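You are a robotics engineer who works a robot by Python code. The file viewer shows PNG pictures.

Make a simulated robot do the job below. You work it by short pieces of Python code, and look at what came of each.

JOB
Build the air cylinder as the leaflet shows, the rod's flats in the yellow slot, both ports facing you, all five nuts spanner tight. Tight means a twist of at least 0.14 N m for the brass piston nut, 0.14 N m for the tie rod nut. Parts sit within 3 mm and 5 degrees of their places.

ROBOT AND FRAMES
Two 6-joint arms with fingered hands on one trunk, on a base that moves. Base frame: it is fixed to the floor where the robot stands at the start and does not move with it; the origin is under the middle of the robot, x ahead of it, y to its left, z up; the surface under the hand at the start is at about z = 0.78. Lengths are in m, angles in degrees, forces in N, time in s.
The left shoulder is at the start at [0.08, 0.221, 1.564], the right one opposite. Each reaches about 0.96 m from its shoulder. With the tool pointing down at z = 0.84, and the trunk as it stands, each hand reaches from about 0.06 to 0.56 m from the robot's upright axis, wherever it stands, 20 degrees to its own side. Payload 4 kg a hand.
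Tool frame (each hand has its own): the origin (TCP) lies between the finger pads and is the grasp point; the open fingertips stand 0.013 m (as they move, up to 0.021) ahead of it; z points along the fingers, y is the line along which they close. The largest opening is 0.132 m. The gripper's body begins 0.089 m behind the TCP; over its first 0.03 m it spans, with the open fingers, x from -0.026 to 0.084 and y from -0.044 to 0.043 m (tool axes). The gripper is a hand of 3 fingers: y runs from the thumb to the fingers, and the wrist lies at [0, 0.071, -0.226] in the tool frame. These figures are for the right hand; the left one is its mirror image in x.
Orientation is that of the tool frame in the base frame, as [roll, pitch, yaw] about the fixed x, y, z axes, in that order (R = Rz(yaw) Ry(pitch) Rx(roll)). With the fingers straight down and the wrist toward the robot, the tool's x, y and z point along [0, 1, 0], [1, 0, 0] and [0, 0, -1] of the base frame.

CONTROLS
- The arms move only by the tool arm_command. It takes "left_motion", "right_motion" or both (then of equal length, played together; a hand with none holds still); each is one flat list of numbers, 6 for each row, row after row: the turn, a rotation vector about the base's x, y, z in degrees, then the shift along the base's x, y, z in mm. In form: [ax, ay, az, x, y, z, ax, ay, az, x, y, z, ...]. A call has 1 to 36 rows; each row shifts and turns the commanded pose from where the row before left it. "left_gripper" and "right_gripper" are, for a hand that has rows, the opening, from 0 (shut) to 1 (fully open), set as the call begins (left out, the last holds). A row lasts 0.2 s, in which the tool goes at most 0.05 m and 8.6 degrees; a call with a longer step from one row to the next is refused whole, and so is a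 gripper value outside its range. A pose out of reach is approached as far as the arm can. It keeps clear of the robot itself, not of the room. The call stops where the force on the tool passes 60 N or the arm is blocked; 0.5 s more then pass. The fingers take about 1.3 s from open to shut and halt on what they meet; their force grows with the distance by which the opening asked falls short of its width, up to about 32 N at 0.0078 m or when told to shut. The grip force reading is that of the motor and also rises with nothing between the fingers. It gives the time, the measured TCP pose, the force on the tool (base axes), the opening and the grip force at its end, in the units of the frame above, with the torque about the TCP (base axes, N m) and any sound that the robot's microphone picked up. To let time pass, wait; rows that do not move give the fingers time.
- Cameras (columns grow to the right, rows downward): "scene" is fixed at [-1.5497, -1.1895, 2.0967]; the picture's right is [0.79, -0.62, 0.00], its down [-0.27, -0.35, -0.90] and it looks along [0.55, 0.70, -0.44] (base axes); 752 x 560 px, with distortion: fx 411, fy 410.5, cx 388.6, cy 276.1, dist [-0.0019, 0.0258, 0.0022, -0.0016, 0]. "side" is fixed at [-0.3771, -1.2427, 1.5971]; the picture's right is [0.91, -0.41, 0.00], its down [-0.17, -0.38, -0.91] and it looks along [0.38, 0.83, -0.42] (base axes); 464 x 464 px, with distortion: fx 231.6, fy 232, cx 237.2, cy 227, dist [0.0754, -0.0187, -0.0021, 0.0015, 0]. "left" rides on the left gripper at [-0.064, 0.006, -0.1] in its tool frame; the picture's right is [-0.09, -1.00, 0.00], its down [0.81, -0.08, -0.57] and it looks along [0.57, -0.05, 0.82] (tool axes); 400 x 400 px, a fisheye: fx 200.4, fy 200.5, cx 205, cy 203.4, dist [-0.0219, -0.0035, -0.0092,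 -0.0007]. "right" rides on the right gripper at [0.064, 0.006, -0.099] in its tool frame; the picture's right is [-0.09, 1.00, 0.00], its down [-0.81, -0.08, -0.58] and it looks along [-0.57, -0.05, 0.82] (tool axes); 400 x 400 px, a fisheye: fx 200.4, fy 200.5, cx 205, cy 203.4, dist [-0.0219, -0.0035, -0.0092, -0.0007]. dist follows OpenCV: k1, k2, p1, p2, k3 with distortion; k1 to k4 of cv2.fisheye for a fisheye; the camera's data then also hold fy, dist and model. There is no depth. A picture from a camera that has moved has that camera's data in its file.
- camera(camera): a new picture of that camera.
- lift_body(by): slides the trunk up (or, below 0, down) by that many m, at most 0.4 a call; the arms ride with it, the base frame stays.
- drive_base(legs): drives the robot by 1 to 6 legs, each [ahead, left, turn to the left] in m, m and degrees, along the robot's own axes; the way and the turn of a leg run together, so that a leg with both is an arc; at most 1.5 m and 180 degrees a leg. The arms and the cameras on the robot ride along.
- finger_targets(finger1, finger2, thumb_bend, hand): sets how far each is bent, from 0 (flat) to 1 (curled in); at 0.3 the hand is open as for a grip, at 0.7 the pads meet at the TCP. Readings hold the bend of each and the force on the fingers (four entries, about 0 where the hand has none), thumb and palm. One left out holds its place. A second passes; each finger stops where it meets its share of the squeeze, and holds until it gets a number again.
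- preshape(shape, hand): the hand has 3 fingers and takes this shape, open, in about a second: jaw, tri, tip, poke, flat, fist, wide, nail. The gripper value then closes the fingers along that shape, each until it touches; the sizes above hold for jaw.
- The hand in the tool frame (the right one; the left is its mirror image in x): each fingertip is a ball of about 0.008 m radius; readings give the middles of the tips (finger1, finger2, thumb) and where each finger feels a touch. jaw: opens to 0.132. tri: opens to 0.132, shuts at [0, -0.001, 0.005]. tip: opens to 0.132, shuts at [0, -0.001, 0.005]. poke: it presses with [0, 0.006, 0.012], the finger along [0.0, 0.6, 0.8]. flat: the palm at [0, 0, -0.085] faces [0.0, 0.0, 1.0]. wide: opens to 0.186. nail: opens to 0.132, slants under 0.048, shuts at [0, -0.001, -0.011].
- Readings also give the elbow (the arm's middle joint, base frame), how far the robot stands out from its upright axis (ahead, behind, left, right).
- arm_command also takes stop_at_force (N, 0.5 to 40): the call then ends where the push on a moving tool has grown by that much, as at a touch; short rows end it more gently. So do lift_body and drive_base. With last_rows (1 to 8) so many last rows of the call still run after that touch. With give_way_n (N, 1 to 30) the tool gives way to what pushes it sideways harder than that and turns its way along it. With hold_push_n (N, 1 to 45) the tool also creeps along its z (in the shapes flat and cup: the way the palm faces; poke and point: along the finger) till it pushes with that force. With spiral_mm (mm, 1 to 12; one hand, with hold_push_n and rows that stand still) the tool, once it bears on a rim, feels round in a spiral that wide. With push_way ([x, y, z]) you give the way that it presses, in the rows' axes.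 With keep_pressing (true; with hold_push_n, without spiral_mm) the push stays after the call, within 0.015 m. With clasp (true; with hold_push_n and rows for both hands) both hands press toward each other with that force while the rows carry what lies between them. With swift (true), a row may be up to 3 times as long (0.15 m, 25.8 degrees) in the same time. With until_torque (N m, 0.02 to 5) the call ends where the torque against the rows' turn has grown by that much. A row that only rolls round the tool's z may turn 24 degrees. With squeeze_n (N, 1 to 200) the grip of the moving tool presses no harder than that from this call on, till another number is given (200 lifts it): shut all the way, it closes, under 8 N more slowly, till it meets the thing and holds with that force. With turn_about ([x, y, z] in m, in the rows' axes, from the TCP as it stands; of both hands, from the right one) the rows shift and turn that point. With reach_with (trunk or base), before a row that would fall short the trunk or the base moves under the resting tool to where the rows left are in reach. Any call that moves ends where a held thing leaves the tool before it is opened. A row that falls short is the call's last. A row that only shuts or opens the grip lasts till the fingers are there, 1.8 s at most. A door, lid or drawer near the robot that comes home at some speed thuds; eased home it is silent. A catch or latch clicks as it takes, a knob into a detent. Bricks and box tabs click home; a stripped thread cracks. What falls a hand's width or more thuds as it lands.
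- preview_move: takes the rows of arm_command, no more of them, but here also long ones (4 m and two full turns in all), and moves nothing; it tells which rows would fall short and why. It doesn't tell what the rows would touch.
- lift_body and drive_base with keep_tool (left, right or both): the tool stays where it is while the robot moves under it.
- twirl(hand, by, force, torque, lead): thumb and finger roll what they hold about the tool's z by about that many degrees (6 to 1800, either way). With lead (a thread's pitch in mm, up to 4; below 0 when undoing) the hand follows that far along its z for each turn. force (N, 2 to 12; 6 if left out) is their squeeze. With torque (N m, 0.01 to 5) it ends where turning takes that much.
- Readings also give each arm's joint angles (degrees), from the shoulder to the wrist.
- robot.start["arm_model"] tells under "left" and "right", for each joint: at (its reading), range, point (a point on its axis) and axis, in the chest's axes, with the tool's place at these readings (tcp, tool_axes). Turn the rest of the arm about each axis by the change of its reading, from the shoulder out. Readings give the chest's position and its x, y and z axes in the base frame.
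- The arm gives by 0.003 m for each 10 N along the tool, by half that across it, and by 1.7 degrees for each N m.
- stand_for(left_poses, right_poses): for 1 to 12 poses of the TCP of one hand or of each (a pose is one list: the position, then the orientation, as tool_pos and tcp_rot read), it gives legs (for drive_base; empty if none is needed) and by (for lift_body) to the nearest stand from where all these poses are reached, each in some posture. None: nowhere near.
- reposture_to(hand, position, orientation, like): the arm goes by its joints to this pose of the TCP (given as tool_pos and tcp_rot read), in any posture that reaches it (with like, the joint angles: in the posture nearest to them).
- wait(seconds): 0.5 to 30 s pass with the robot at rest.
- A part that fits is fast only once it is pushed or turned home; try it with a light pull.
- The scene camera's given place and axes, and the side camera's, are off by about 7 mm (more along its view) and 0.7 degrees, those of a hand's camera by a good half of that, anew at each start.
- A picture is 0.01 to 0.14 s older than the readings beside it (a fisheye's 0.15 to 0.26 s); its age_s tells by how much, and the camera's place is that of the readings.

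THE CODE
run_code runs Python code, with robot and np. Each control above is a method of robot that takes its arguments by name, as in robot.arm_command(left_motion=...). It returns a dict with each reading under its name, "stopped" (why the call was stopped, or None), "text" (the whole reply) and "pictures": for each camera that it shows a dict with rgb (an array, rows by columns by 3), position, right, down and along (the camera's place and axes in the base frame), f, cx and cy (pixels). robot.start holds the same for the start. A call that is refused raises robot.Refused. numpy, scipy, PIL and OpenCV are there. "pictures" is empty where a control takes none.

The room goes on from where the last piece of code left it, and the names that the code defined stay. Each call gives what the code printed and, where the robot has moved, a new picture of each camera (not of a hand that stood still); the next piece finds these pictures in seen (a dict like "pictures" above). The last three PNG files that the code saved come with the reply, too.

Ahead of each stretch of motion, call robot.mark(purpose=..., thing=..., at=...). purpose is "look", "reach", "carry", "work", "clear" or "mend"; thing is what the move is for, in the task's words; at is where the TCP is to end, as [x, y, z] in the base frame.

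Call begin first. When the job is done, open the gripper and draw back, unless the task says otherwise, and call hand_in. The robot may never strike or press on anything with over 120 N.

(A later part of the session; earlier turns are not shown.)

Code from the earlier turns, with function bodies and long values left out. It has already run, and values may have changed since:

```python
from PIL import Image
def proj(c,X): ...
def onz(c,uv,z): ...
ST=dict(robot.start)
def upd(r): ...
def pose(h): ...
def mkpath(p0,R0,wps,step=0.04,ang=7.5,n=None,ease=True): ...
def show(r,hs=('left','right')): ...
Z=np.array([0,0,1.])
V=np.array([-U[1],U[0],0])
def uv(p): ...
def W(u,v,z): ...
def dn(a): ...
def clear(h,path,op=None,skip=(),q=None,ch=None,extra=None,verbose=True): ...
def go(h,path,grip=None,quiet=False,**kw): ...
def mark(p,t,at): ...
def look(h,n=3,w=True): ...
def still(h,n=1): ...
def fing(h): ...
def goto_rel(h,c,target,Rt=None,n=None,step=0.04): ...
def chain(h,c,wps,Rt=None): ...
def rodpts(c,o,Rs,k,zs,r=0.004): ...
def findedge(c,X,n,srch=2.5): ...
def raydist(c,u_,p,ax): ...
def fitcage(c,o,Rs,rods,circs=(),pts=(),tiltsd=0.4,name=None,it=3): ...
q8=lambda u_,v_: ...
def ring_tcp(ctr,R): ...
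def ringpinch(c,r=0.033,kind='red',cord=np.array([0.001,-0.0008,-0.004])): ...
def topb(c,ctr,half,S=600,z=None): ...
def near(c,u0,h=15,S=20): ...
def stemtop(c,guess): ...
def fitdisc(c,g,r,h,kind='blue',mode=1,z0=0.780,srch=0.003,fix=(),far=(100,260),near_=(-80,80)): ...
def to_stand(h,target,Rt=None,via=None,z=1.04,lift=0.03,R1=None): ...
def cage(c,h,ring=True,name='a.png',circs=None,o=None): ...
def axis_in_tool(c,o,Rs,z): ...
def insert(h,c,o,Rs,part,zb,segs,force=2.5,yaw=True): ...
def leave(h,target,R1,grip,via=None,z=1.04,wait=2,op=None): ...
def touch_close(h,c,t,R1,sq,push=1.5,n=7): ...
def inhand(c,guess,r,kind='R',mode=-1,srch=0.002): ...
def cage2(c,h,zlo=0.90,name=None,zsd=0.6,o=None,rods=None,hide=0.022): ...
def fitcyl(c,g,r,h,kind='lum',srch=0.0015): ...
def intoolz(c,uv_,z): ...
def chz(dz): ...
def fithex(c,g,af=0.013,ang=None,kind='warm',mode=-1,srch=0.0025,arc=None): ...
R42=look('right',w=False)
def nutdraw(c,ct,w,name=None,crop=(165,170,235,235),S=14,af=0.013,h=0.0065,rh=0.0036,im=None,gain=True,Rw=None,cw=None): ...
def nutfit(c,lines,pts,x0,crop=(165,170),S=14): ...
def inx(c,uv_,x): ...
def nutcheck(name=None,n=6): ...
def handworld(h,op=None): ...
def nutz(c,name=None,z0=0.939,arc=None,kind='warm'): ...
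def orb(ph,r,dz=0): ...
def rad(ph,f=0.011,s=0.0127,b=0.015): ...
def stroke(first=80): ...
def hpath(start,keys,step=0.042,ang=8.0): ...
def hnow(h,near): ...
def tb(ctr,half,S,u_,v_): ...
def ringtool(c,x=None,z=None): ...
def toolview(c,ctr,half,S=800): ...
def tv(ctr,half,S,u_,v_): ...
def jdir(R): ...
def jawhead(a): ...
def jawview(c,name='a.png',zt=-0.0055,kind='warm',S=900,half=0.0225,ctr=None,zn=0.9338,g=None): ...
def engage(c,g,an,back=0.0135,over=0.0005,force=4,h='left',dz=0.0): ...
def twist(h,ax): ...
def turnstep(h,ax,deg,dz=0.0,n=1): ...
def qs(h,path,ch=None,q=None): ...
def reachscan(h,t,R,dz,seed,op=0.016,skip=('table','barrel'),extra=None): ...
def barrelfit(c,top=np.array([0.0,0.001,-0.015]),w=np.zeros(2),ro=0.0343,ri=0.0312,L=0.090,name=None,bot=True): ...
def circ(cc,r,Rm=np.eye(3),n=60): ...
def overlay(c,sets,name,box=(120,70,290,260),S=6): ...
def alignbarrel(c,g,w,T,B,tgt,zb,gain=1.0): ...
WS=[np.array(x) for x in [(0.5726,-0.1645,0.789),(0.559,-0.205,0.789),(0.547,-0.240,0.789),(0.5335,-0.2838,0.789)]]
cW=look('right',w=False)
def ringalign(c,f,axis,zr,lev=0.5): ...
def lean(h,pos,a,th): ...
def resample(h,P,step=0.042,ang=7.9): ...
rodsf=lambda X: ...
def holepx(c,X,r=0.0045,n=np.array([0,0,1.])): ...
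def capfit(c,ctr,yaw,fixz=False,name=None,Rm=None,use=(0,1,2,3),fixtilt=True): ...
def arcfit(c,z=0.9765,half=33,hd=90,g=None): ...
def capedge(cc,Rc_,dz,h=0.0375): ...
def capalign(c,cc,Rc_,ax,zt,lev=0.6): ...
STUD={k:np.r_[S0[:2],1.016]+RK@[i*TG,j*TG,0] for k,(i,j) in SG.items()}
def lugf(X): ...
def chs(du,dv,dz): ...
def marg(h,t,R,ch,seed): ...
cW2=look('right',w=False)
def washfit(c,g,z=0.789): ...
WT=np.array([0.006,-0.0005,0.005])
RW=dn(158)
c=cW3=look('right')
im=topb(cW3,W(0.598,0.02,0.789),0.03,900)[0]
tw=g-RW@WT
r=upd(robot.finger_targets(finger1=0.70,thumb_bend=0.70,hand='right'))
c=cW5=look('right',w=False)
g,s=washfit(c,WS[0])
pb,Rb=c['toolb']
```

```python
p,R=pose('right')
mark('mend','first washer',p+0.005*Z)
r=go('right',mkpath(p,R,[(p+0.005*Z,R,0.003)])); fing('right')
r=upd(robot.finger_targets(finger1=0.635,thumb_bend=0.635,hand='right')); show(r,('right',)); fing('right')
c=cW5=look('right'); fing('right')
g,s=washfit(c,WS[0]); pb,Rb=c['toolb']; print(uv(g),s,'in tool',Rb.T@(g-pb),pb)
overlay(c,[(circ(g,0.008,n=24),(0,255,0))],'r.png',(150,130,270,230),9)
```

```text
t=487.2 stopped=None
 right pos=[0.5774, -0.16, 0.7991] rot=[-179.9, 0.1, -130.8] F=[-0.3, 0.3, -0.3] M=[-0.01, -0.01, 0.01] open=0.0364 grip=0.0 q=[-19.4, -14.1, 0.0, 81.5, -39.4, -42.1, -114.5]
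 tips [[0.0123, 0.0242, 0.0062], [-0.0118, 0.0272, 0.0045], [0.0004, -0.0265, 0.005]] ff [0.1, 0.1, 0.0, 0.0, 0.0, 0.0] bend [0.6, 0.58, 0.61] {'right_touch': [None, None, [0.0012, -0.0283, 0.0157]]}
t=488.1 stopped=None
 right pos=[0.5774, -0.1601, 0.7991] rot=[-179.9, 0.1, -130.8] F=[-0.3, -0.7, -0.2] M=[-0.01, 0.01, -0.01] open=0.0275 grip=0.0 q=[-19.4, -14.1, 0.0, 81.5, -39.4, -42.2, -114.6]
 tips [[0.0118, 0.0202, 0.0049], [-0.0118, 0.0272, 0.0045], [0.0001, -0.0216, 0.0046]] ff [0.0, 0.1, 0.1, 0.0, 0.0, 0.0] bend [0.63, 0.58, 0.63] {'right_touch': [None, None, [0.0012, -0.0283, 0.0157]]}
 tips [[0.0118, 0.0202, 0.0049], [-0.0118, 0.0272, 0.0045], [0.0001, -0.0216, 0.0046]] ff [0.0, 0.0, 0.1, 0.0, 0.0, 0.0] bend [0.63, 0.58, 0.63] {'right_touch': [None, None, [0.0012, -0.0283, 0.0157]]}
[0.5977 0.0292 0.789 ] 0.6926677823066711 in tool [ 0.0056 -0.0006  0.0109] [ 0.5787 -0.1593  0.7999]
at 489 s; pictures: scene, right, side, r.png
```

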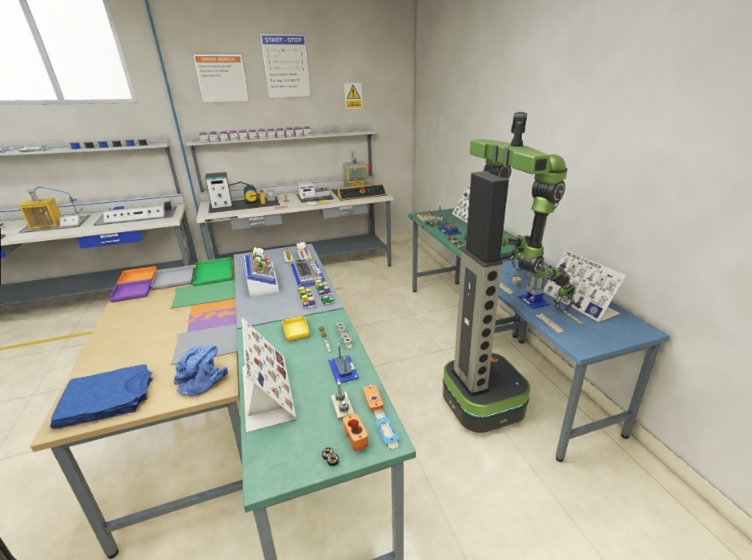

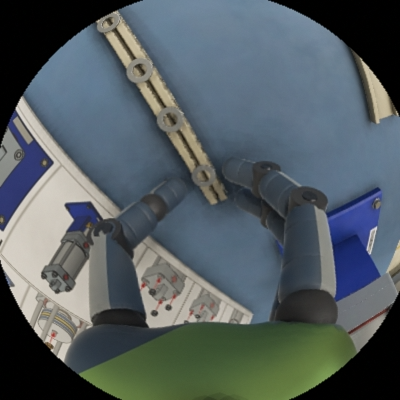

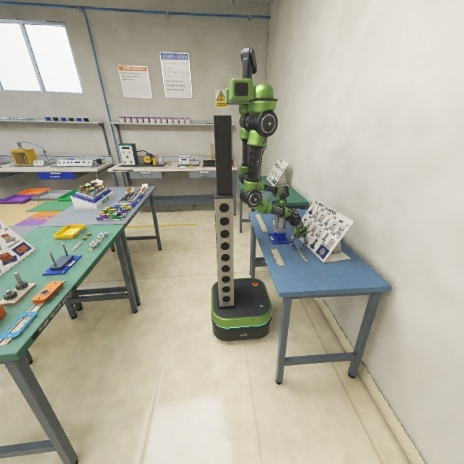

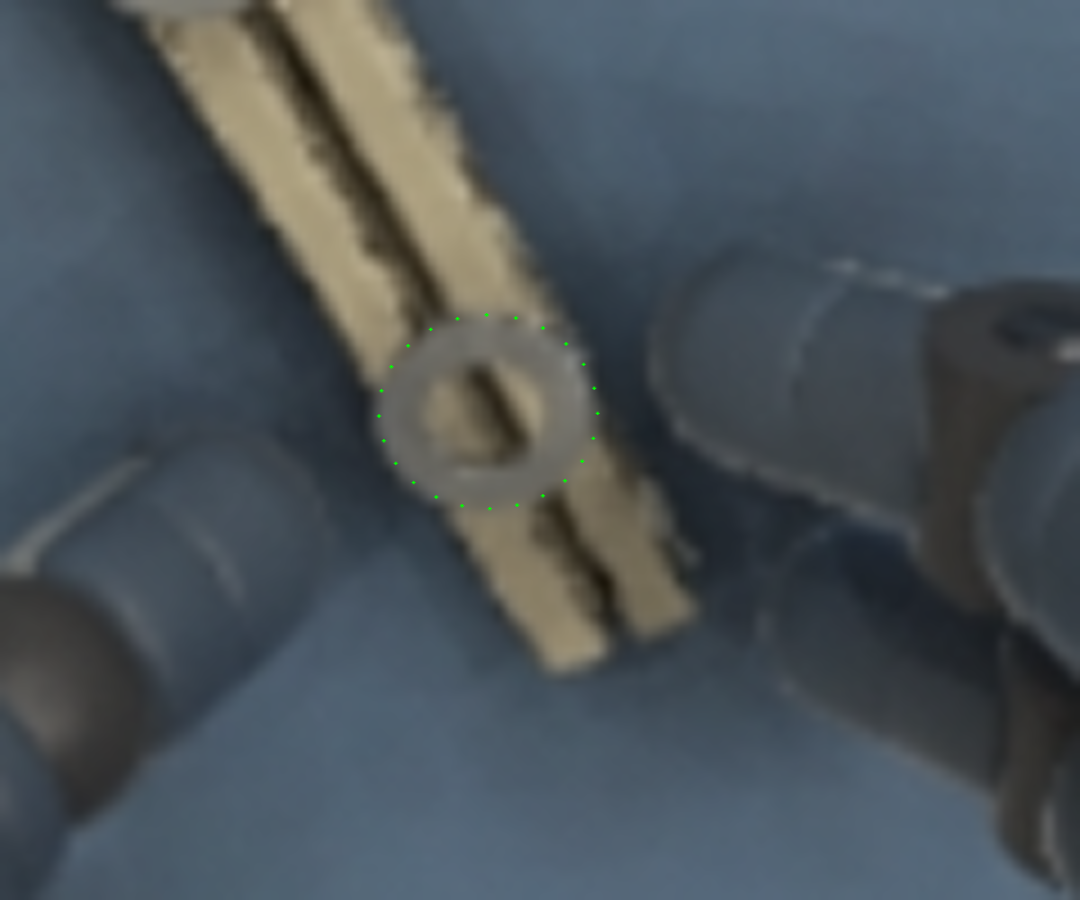

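```python
c=cW5; tw=g-RW@WT; tw[2]=0.7953
mark('reach','first washer',tw)
r=go('right',chain('right',c,[(tw,0.0016)],RW)); fing('right')
c=look('right'); g,s=washfit(c,WS[0]); pb,Rb=c['toolb']; e=Rb.T@(g-pb); print('in tool',e,pb); fing('right')
if np.hypot(e[0]-0.006,e[1]+0.0005)<0.0012 and e[2]<0.0072 and max(ST['right_finger forces'])<0.5:
    r=upd(robot.finger_targets(finger1=0.68,thumb_bend=0.68,hand='right')); show(r,('right',)); fing('right')
    c=look('right',w=False); g,s=washfit(c,WS[0]); pb,Rb=c['toolb']; print(uv(g),s,'in tool',Rb.T@(g-pb),pb)
overlay(c,[(circ(g,0.008,n=24),(0,255,0))],'r.png',(150,130,270,230),9)
```

```text
t=489.9 stopped=None
 right pos=[0.58, -0.1603, 0.7959] rot=[-179.8, -0.4, -130.3] F=[-0.3, -0.4, 0.9] M=[0.02, 0.0, 0.01] open=0.0276 grip=0.1 q=[-19.7, -13.6, 0.0, 80.4, -39.9, -42.0, -114.5]
 tips [[0.0118, 0.0202, 0.0049], [-0.0118, 0.0272, 0.0045], [0.0001, -0.0216, 0.0046]] ff [0.0, 0.1, 0.0, 0.1, 0.0, 0.1] bend [0.63, 0.58, 0.63] {'right_touch': [None, None, [0.0012, -0.0283, 0.0157]]}
in tool [ 0.0059 -0.0004  0.007 ] [ 0.5794 -0.1596  0.796 ]
 tips [[0.0118, 0.0202, 0.0049], [-0.0118, 0.0272, 0.0045], [0.0001, -0.0216, 0.0046]] ff [0.1, 0.0, 0.0, 0.0, 0.1, 0.0] bend [0.63, 0.58, 0.63] {'right_touch': [None, None, [0.0012, -0.0283, 0.0157]]}
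t=491.7 stopped=None
 right pos=[0.5798, -0.1604, 0.7959] rot=[-179.8, -0.4, -130.3] F=[-0.2, 0.5, 0.6] M=[0.03, 0.0, -0.01] open=0.0156 grip=1.0 q=[-19.7, -13.6, 0.0, 80.4, -39.9, -42.0, -114.5]
 tips [[0.0122, 0.0163, 0.0053], [-0.0118, 0.0272, 0.0045], [0.0004, -0.0124, 0.0038]] ff [0.9, 0.0, 0.0, 0.0, 0.9, 0.1] bend [0.65, 0.58, 0.68] {'right_touch': [[0.0096, 0.0095, 0.0062], None, [0.0031, -0.0062, 0.0059]]}
[0.5971 0.0292 0.789 ] 0.5282964706420898 in tool [0.006  0.0007 0.0071] [ 0.5794 -0.1597  0.7961]
at 492 s; pictures: scene, right, side, r.png
```

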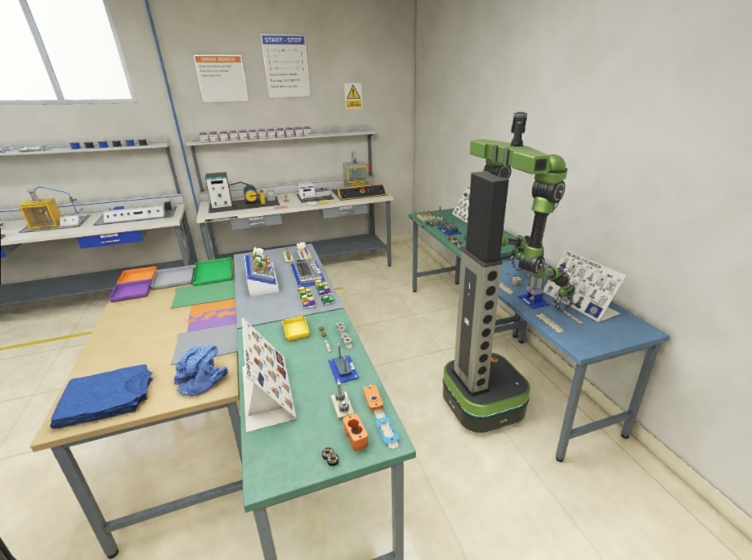

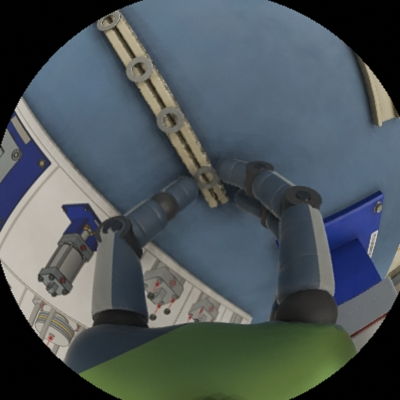

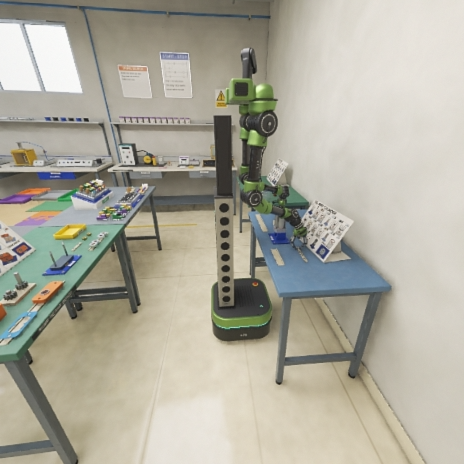

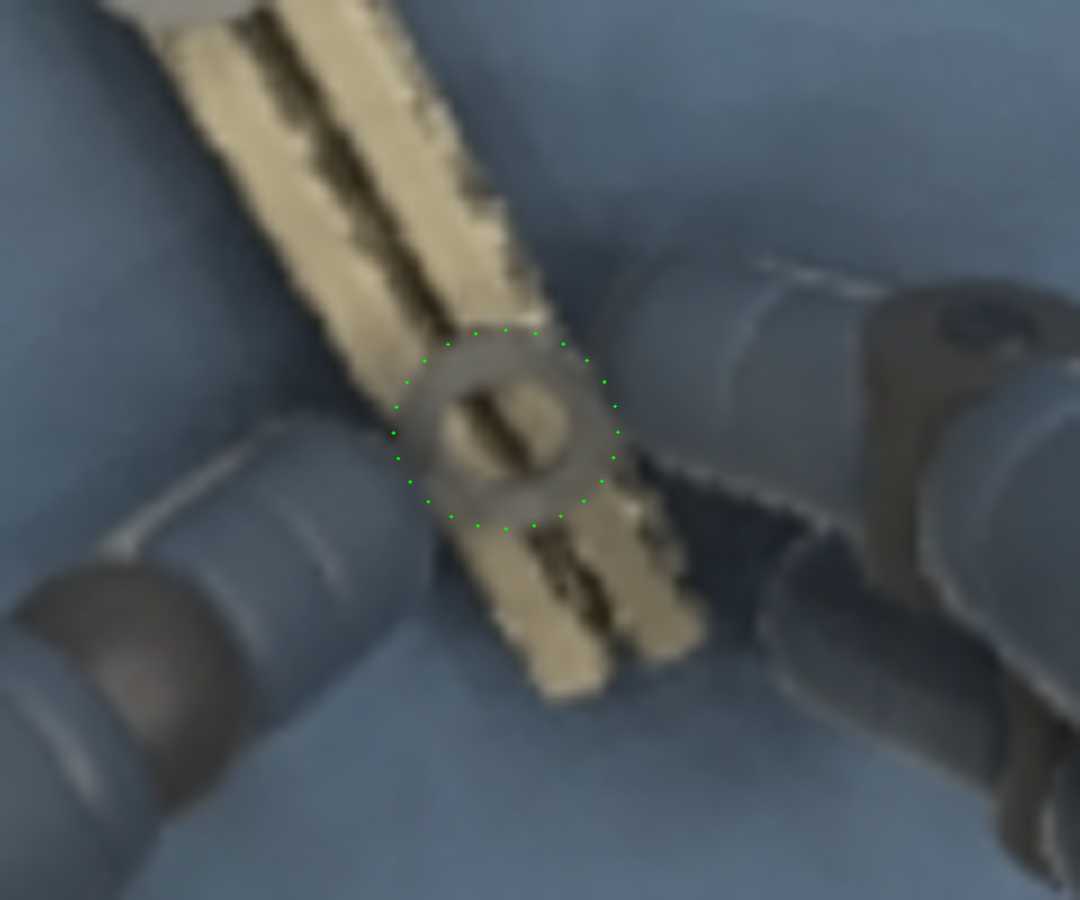

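```python
p,R=pose('right')
mark('carry','first washer',STUD['FL']+0.03*Z)
r=go('right',still('right',1)+mkpath(p,R,[(p+0.003*Z,R,0.001),(p+0.014*Z,R,0.004)])); fing('right')
c=cW6=look('right'); fing('right'); pb,Rb=c['toolb']
g=pb+Rb@[0.006,0.0012,0.0068]; g,s=washfit(c,g,g[2]); print(uv(g),s,'in tool',Rb.T@(g-pb),pb)
overlay(c,[(circ(g,0.008,n=24),(0,255,0))],'r.png',(150,130,270,230),9)
```

```text
t=493.5 stopped=stopped in row 7 (right hand): the held thing left the tool; the commanded pose is now the measured one
 right pos=[0.5788, -0.1604, 0.8017] rot=[-179.8, -0.4, -130.3] F=[-0.1, 0.4, 0.0] M=[0.02, 0.02, -0.01] open=0.0113 grip=0.0 q=[-19.7, -14.2, 0.0, 82.1, -39.1, -42.8, -115.5]
['clock: 493.5', "right joints allow a turn about the tool's z of: [320.0, -20.0]", 'stopped in row 7 (right hand): the held thing left the tool; the commanded pose is now the measured one']
 tips [[0.0125, 0.0118, 0.005], [-0.0118, 0.0272, 0.0045], [0.0004, -0.0124, 0.0038]] ff [0.1, 0.1, 0.1, 0.0, 0.1, 0.1] bend [0.68, 0.58, 0.68] {'right_touch': [[0.0096, 0.0095, 0.0062], None, [0.0031, -0.0062, 0.0059]]}
 tips [[0.0125, 0.0118, 0.005], [-0.0118, 0.0272, 0.0045], [0.0004, -0.0124, 0.0038]] ff [0.1, 0.0, 0.0, 0.0, 0.1, 0.0] bend [0.68, 0.58, 0.68] {'right_touch': [[0.0096, 0.0095, 0.0062], None, [0.0031, -0.0062, 0.0059]]}
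[0.5939 0.0257 0.796 ] 0.19823867082595825 in tool [0.0103 0.0015 0.0068] [ 0.5786 -0.1591  0.8027]
at 494 s; pictures: scene, right, side, r.png
```

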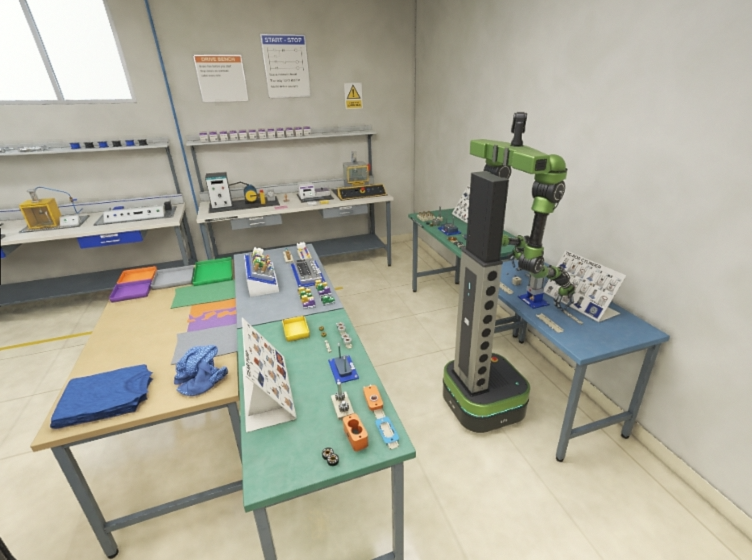

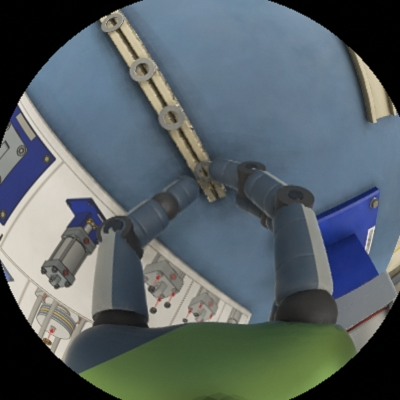

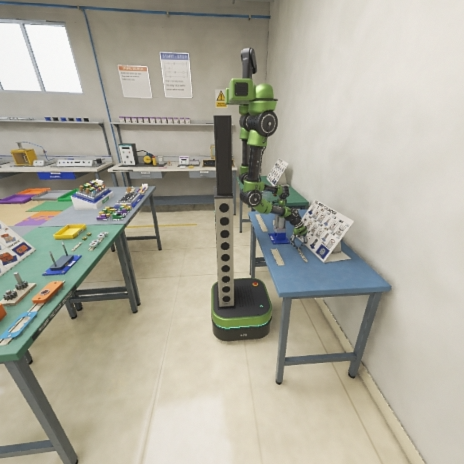

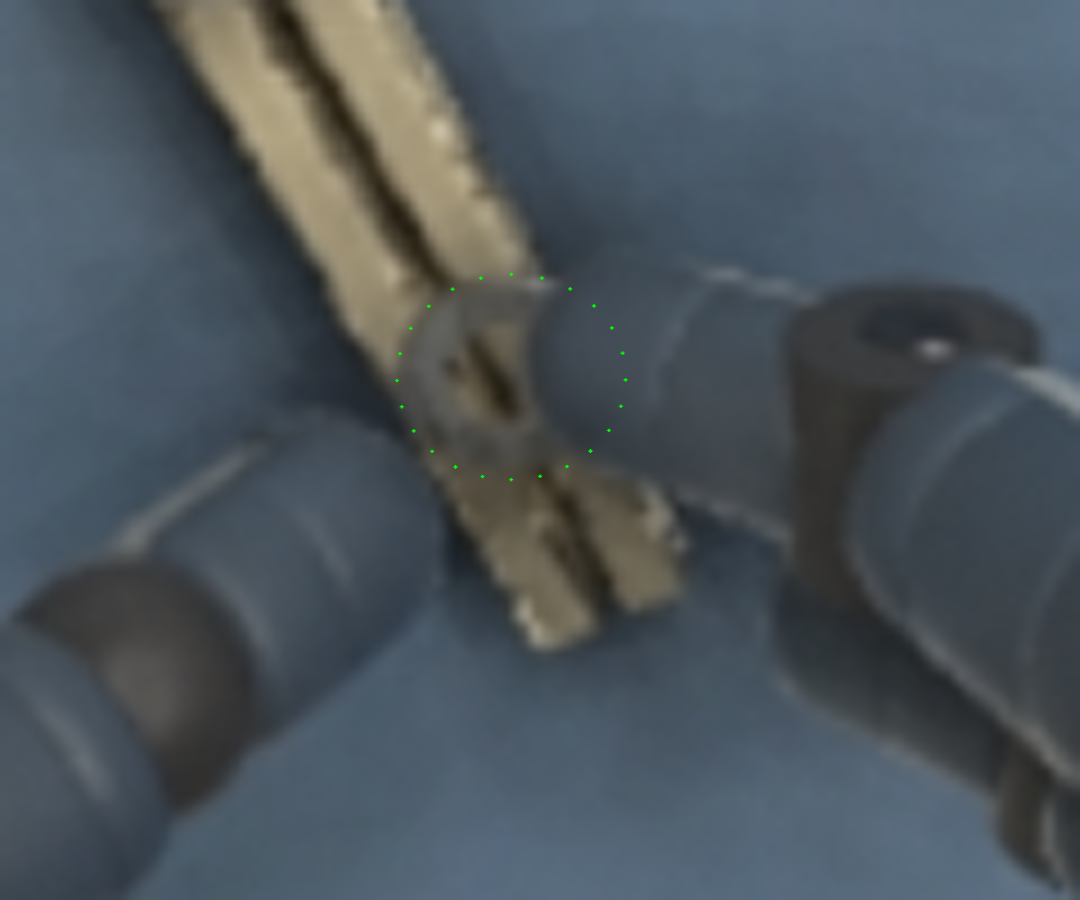

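```python
mark('mend','first washer',pose('right')[0])
r=upd(robot.finger_targets(finger1=0.638,thumb_bend=0.638,hand='right')); fing('right')
c=cW7=look('right'); pb,Rb=c['toolb']
g,s=washfit(c,WS[0]); print(uv(g),s,'in tool',Rb.T@(g-pb),pb)
overlay(c,[(circ(g,0.008,n=24),(0,255,0))],'r.png',(150,130,270,230),9)
```

```text
tips [[0.0123, 0.0165, 0.0058], [-0.0118, 0.0272, 0.0045], [0.0003, -0.0194, 0.0035]] ff [0.1, 0.1, 0.0, 0.1, 0.1, 0.1] bend [0.64, 0.58, 0.63] {'right_touch': [[0.0096, 0.0095, 0.0062], None, [0.0031, -0.0062, 0.0059]]}
[0.5956 0.0282 0.789 ] 0.6235305070877075 in tool [0.0072 0.0008 0.0137] [ 0.5785 -0.1592  0.8027]
at 496 s; pictures: scene, right, side, r.png
```

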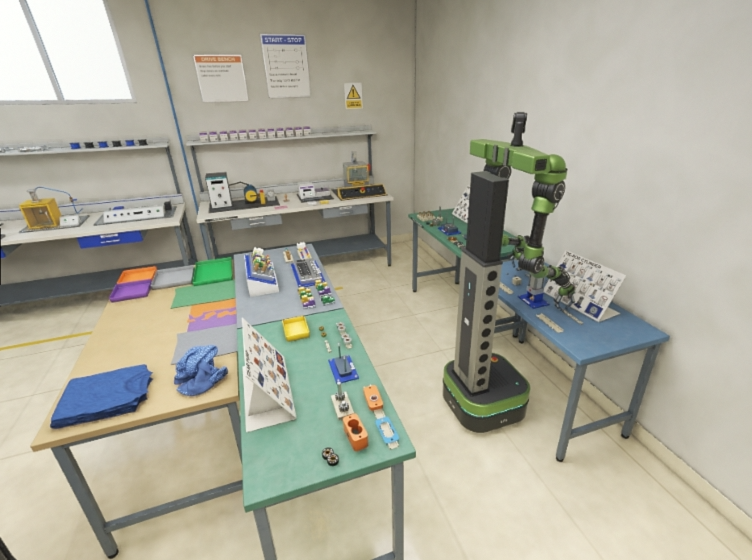

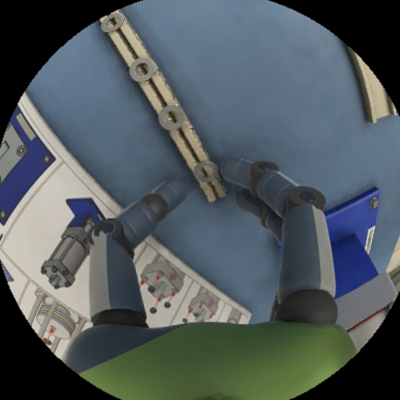

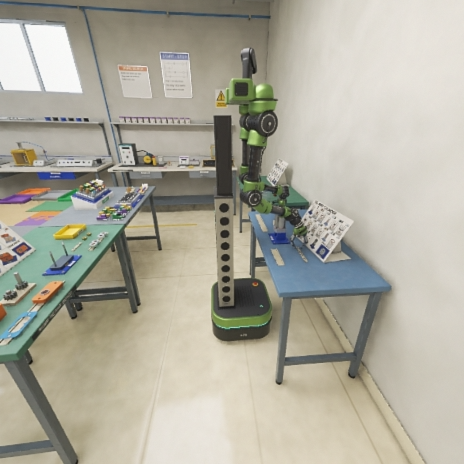

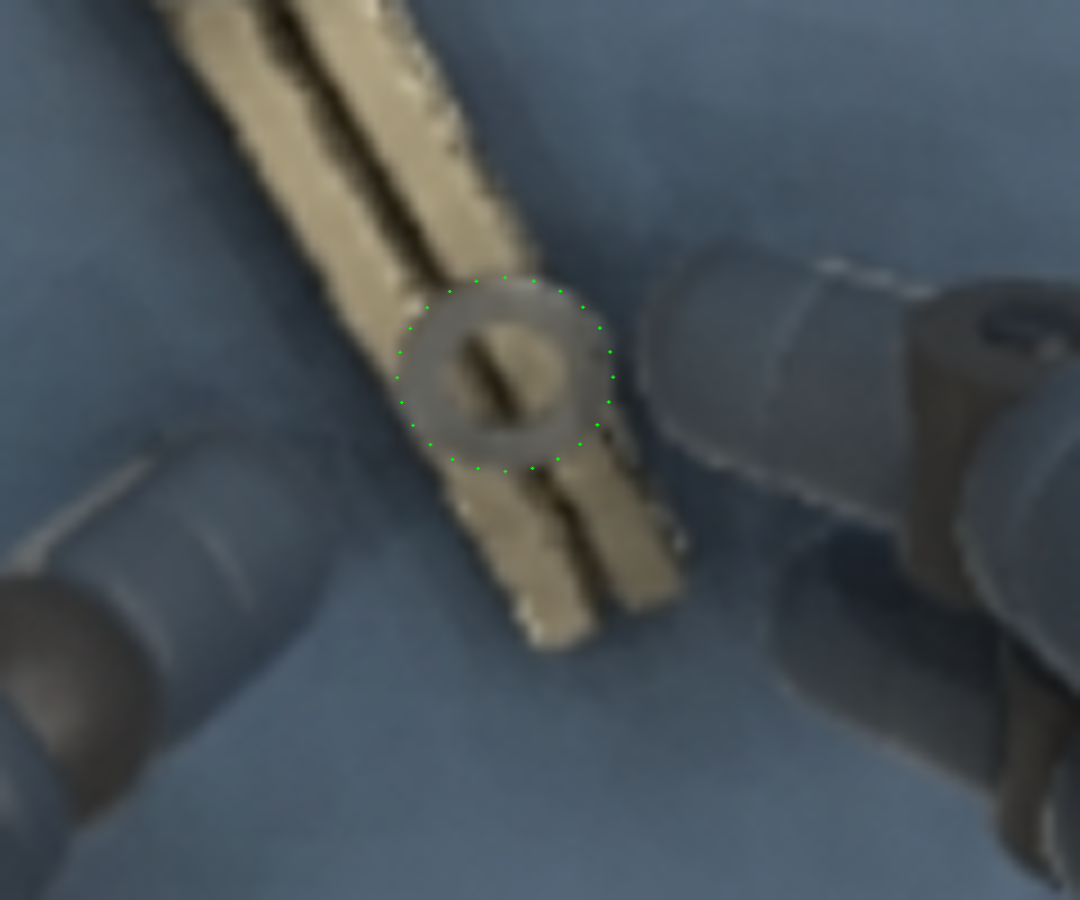

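```python
c=cW7; gc=W(0.5979,uv(g)[1],0.789); tw=gc-RW@WT; tw[2]=0.7956
mark('mend','first washer',tw)
r=go('right',chain('right',c,[(tw,0.002)],RW),quiet=True)
c=look('right'); g,s=washfit(c,g); pb,Rb=c['toolb']; print('washer in tool',Rb.T@(g-pb),'rail centre in tool',Rb.T@(gc-pb),pb); fing('right')
r=upd(robot.finger_targets(finger1=0.668,hand='right')); fing('right')
c=look('right',w=False); g,s=washfit(c,g); pb,Rb=c['toolb']; print(uv(g),s,'in tool',Rb.T@(g-pb),pb,ST['right_force'])
overlay(c,[(circ(g,0.008,n=24),(0,255,0))],'r.png',(150,130,270,230),9)
```

```text
washer in tool [0.0072 0.0015 0.0064] rail centre in tool [ 0.0067 -0.0006  0.0064] [ 0.5793 -0.1595  0.7954]
 tips [[0.012, 0.0187, 0.005], [-0.0118, 0.0272, 0.0045], [0.0003, -0.0194, 0.0035]] ff [0.0, 0.1, 0.0, 0.0, 0.1, 0.0] bend [0.63, 0.58, 0.63] {'right_touch': [[0.0096, 0.0095, 0.0062], None, [0.0031, -0.0062, 0.0059]]}
 tips [[0.0119, 0.0147, 0.0059], [-0.0118, 0.0272, 0.0045], [0.0003, -0.0194, 0.0035]] ff [0.0, 0.0, 0.0, 0.1, 0.0, 0.0] bend [0.66, 0.58, 0.63] {'right_touch': [[0.0096, 0.0095, 0.0062], None, [0.0031, -0.0062, 0.0059]]}
[0.5976 0.0282 0.789 ] 0.6655967235565186 in tool [ 0.0069 -0.0003  0.0064] [ 0.5793 -0.1595  0.7954] [0.4, -0.6, -0.3]
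at 499 s; pictures: scene, right, side, r.png
```

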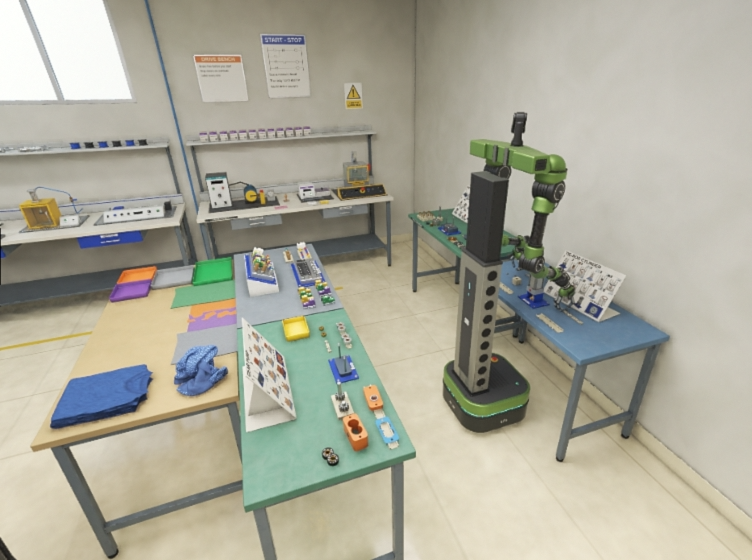

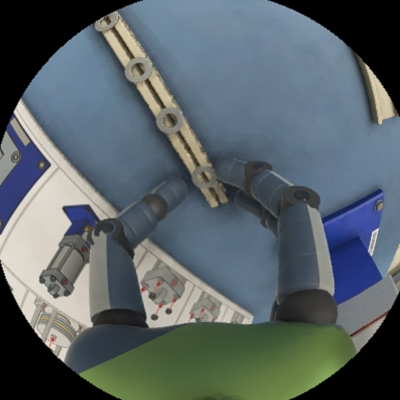

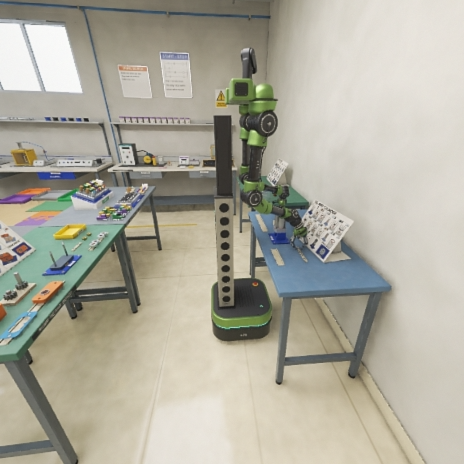

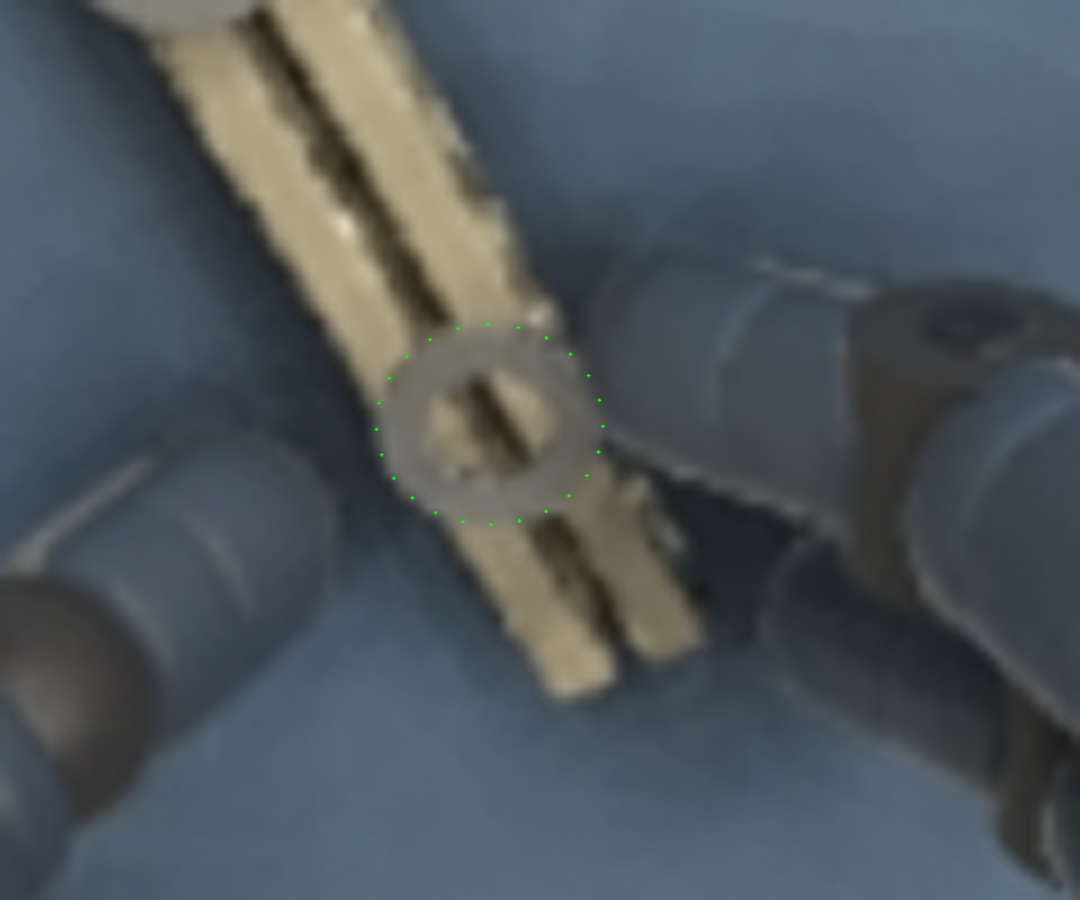

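```python
p,R=pose('right')
r=go('right',mkpath(p,R,[(p-0.0008*V,R,0.001)]),quiet=True)
r=upd(robot.finger_targets(thumb_bend=0.676,hand='right')); fing('right')
c=look('right'); g,s=washfit(c,g); pb,Rb=c['toolb']; print(uv(g),s,'in tool',Rb.T@(g-pb),pb,ST['right_force']); fing('right')
r=go('right',still('right',4),hold_push_n=2.5); fing('right')
c=look('right'); g,s=washfit(c,g); pb,Rb=c['toolb']; print(uv(g),s,'in tool',Rb.T@(g-pb),pb,ST['right_force']); fing('right')
overlay(c,[(circ(g,0.008,n=24),(0,255,0))],'r.png',(150,130,270,230),9)
```

```text
tips [[0.0119, 0.0147, 0.0059], [-0.0118, 0.0272, 0.0045], [-0.0004, -0.0139, 0.0046]] ff [0.2, 0.1, 0.1, 0.0, 0.2, 0.0] bend [0.66, 0.58, 0.68] {'right_touch': [[0.0096, 0.0095, 0.0062], None, [0.0031, -0.0062, 0.0059]]}
[0.5971 0.0282 0.789 ] 0.6145632863044739 in tool [0.0057 0.0003 0.0069] [ 0.5786 -0.1605  0.7959] [0.1, -0.4, 0.7]
 tips [[0.0119, 0.0147, 0.0059], [-0.0118, 0.0272, 0.0045], [0.0003, -0.0141, 0.0038]] ff [0.3, 0.0, 0.0, 0.0, 0.2, 0.0] bend [0.66, 0.58, 0.67] {'right_touch': [[0.0096, 0.0095, 0.0062], None, [0.0031, -0.0062, 0.0059]]}
t=502.3 stopped=None
 right pos=[0.5793, -0.1627, 0.7938] rot=[179.9, 0.1, -130.8] F=[-0.1, 0.4, 0.7] M=[0.01, -0.02, 0.01] open=0.0166 grip=0.9 q=[-19.1, -13.7, 0.0, 80.3, -39.7, -41.6, -114.3]
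 tips [[0.0126, 0.0152, 0.0052], [-0.0118, 0.0272, 0.0045], [0.0003, -0.0141, 0.0038]] ff [0.1, 0.1, 0.1, 0.1, 1.5, 0.0] bend [0.66, 0.58, 0.67] {'right_touch': [None, None, [0.0002, -0.015, 0.0148]]}
[0.5974 0.0276 0.789 ] 0.5626367926597595 in tool [0.0058 0.0007 0.0058] [ 0.5791 -0.1614  0.7948] [0.2, -1.7, 3.4]
 tips [[0.0126, 0.0139, 0.0053], [-0.0118, 0.0272, 0.0045], [0.0003, -0.0141, 0.0038]] ff [0.4, 0.1, 0.0, 0.0, 3.2, 0.1] bend [0.66, 0.58, 0.67] {'right_touch': [[0.0083, 0.0069, 0.0054], None, [0.0002, -0.0144, 0.0128]]}
at 503 s; pictures: scene, right, side, r.png
```

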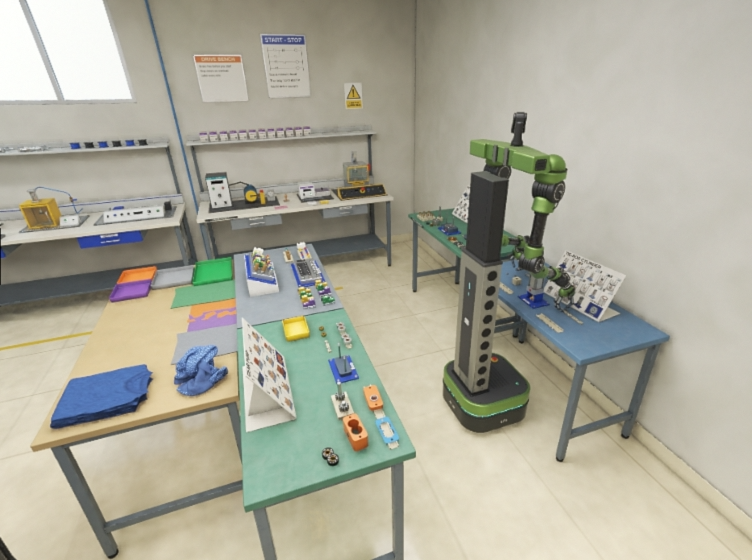

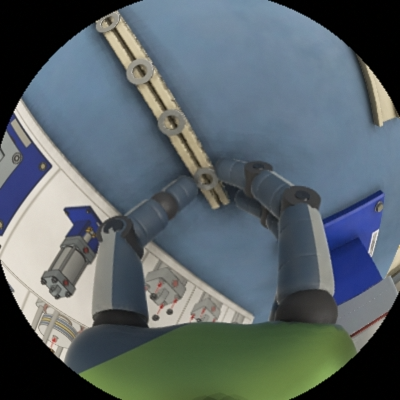

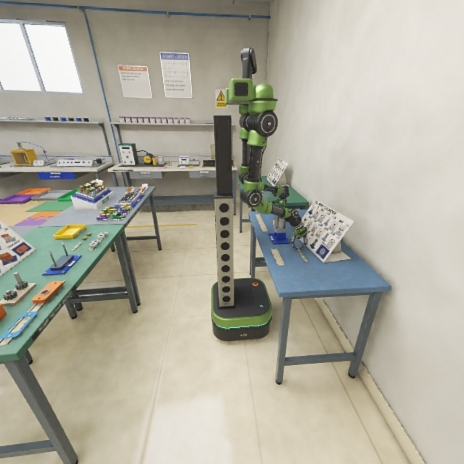

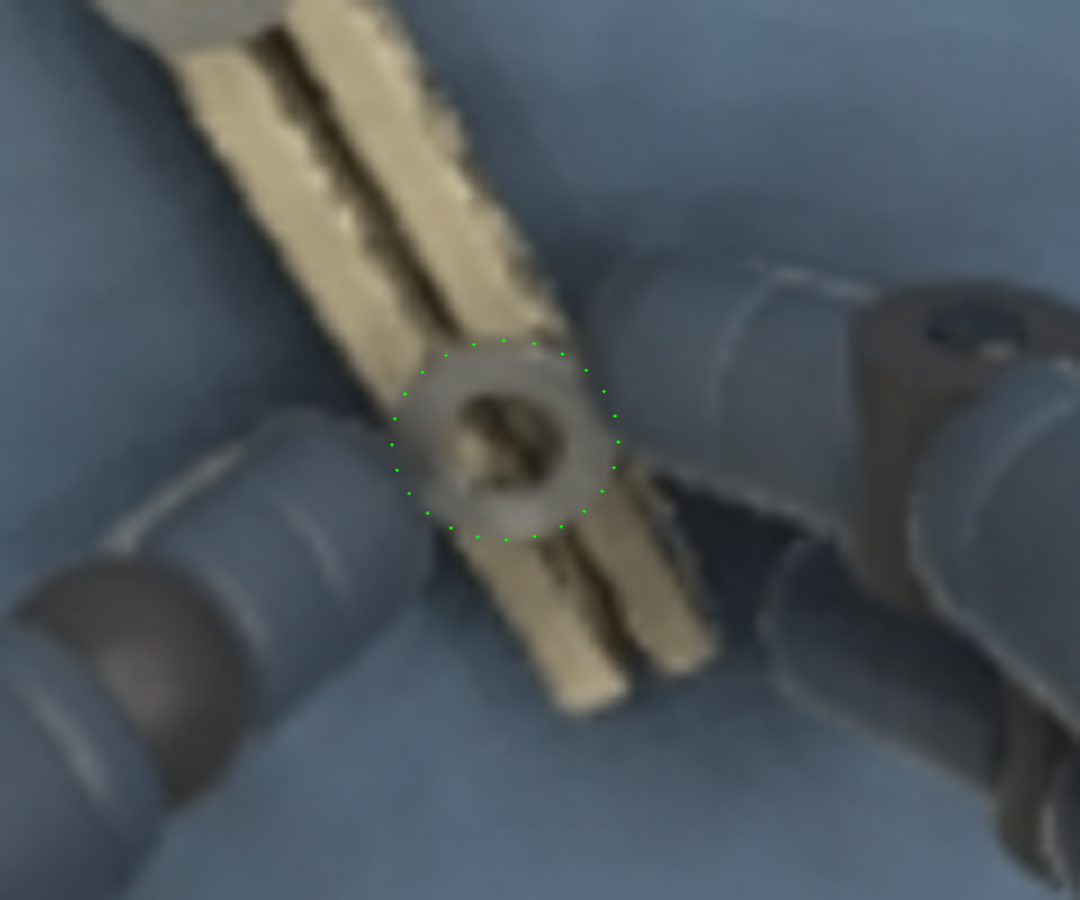

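```python
r=upd(robot.finger_targets(finger1=0.682,hand='right')); fing('right')
p,R=pose('right')
mark('carry','first washer',STUD['FL']+0.03*Z)
r=go('right',mkpath(p,R,[(p+0.004*Z,R,0.0014),(p+0.012*Z,R,0.004)])); fing('right')
c=cW6=look('right'); fing('right'); pb,Rb=c['toolb']
gg=pb+Rb@[0.006,0.0,0.0055]; gg,s=washfit(c,gg,gg[2]); print(uv(gg),s,'in tool',Rb.T@(gg-pb),pb)
overlay(c,[(circ(gg,0.008,n=24),(0,255,0))],'r.png',(150,130,270,230),9)
```

```text
tips [[0.0123, 0.0121, 0.0051], [-0.0118, 0.0272, 0.0045], [0.0003, -0.0141, 0.0038]] ff [2.2, 0.7, 0.1, 0.1, 0.8, 0.1] bend [0.67, 0.58, 0.66] {'right_touch': [[0.0098, 0.0091, 0.01], [-0.0119, 0.0269, 0.0132], [0.0027, -0.0069, 0.0054]]}
t=506.5 stopped=stopped in row 5 (right hand): the held thing left the tool; the commanded pose is now the measured one
 right pos=[0.579, -0.161, 0.8005] rot=[179.8, 0.1, -130.8] F=[-0.3, 0.0, 1.1] M=[-0.01, -0.03, -0.03] open=0.0124 grip=0.1 q=[-19.2, -14.2, 0.0, 82.2, -38.7, -42.7, -115.6]
['clock: 506.5', "right joints allow a turn about the tool's z of: [320.0, -20.0]", 'stopped in row 5 (right hand): the held thing left the tool; the commanded pose is now the measured one']
 tips [[0.013, 0.0102, 0.0045], [-0.0118, 0.0272, 0.0045], [0.0002, -0.015, 0.0042]] ff [0.0, 0.1, 0.0, 0.0, 0.0, 0.0] bend [0.69, 0.58, 0.66] {'right_touch': [[0.0098, 0.0091, 0.01], [-0.0119, 0.0269, 0.0132], [0.0027, -0.0069, 0.0054]]}
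 tips [[0.013, 0.0102, 0.0045], [-0.0118, 0.0272, 0.0045], [0.0002, -0.015, 0.0042]] ff [0.1, 0.0, 0.1, 0.1, 0.0, 0.0] bend [0.69, 0.58, 0.66] {'right_touch': [[0.0098, 0.0091, 0.01], [-0.0119, 0.0269, 0.0132], [0.0027, -0.0069, 0.0054]]}
[0.5989 0.0249 0.7957] 0.40185293555259705 in tool [ 0.009  -0.0025  0.0055] [ 0.5792 -0.1601  0.8012]
at 507 s; pictures: scene, right, side, r.png
```

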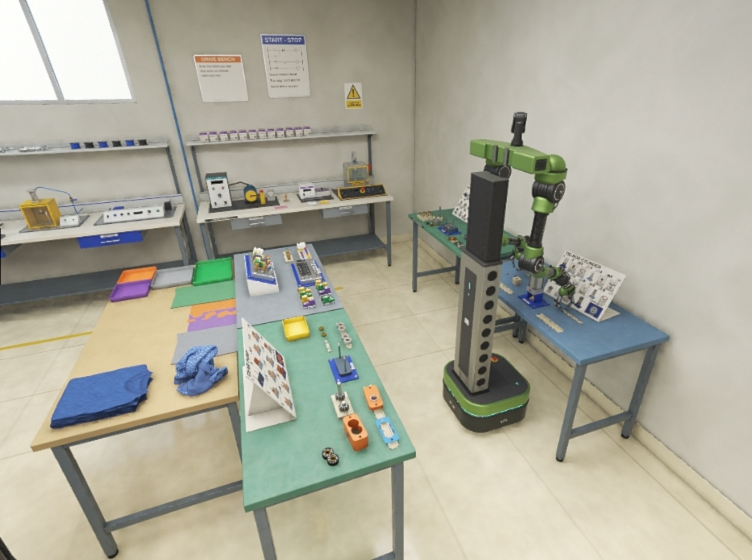

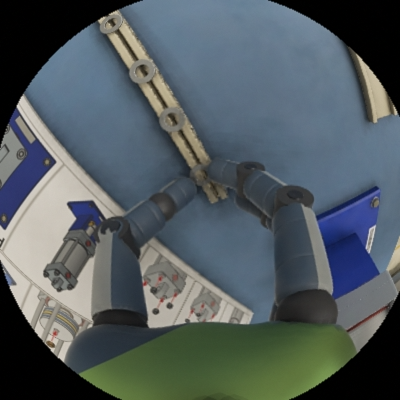

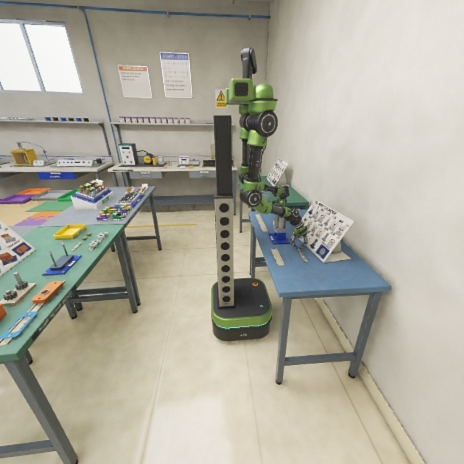

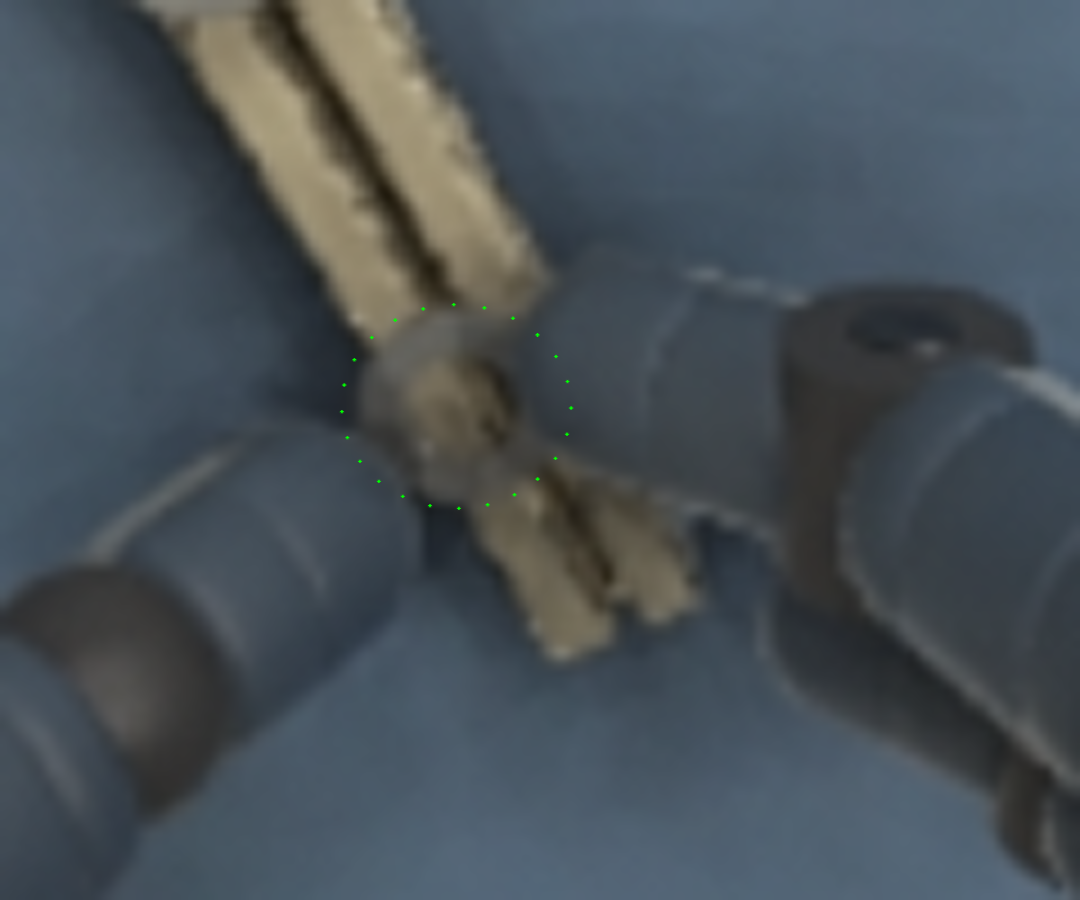

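```python
p,R=pose('right'); a0=hnow('right',158)
gW=W(0.600,0.028,0.789); RW=dn(90); hv=np.r_[(gW-RW@[0,0.002,0])[:2],0.822]
P=hpath((p,a0),[(p+0.014*Z,150),(hv,90)])
res,q=clear('right',P,op=0.04); res2,q2=clear('right',[(np.r_[hv[:2],0.785],RW)],op=0.02,q=q,skip=('table',)); res3,_=clear('right',[P[-1]],op=0.132,q=q)
if min(v[0] for k,v in {**res2}.items())>0.004:
    mark('mend','first washer',hv)
    r=go('right',P)
    upd(robot.preshape(shape='nail',hand='right'))
    c=look('right'); g,s=washfit(c,gW); pb,Rb=c['toolb']; print(uv(g),s,'in tool',Rb.T@(g-pb),pb); cW8=c
    overlay(c,[(circ(g,0.008,n=24),(0,255,0))],'r.png',(150,120,270,220),9)
```

```text
right 9 rows; ikerr 0.0 jump 7 margin 25 [-22  -4   0  76 -37 -90 -62] {'table': (0.016, 0), 'leaflet': (0.043, 0), 'cage': (0.016, 4), 'barrel': (0.046, 3), 'lug': (0.042, 4), 'cap': (0.017, 5)}
right 1 rows; ikerr 0.0 jump 10 margin 31 [-22  -1   0  66 -37 -84 -58] {'leaflet': (0.046, 0), 'cage': (0.026, 0), 'barrel': (0.043, 0), 'lug': (0.054, 0), 'cap': (0.018, 0)}
right 1 rows; ikerr 0.0 jump 0 margin 25 [-22  -4   0  76 -37 -90 -62] {'table': (0.024, 0), 'leaflet': (0.047, 0), 'cage': (0.031, 0), 'lug': (0.058, 0), 'cap': (0.03, 0)}
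t=509.2 stopped=None
 right pos=[0.5773, -0.1678, 0.8232] rot=[-179.5, -0.1, 161.3] F=[-0.6, -1.2, 0.1] M=[-0.04, 0.01, -0.02] open=0.0124 grip=0.1 q=[-21.9, -4.8, 0.0, 77.4, -37.0, -90.2, -62.4]
[0.5992 0.0271 0.789 ] 0.7317485213279724 in tool [0.0008 0.0011 0.0345] [ 0.5769 -0.1675  0.8235]
at 511 s; pictures: scene, right, side, r.png
```

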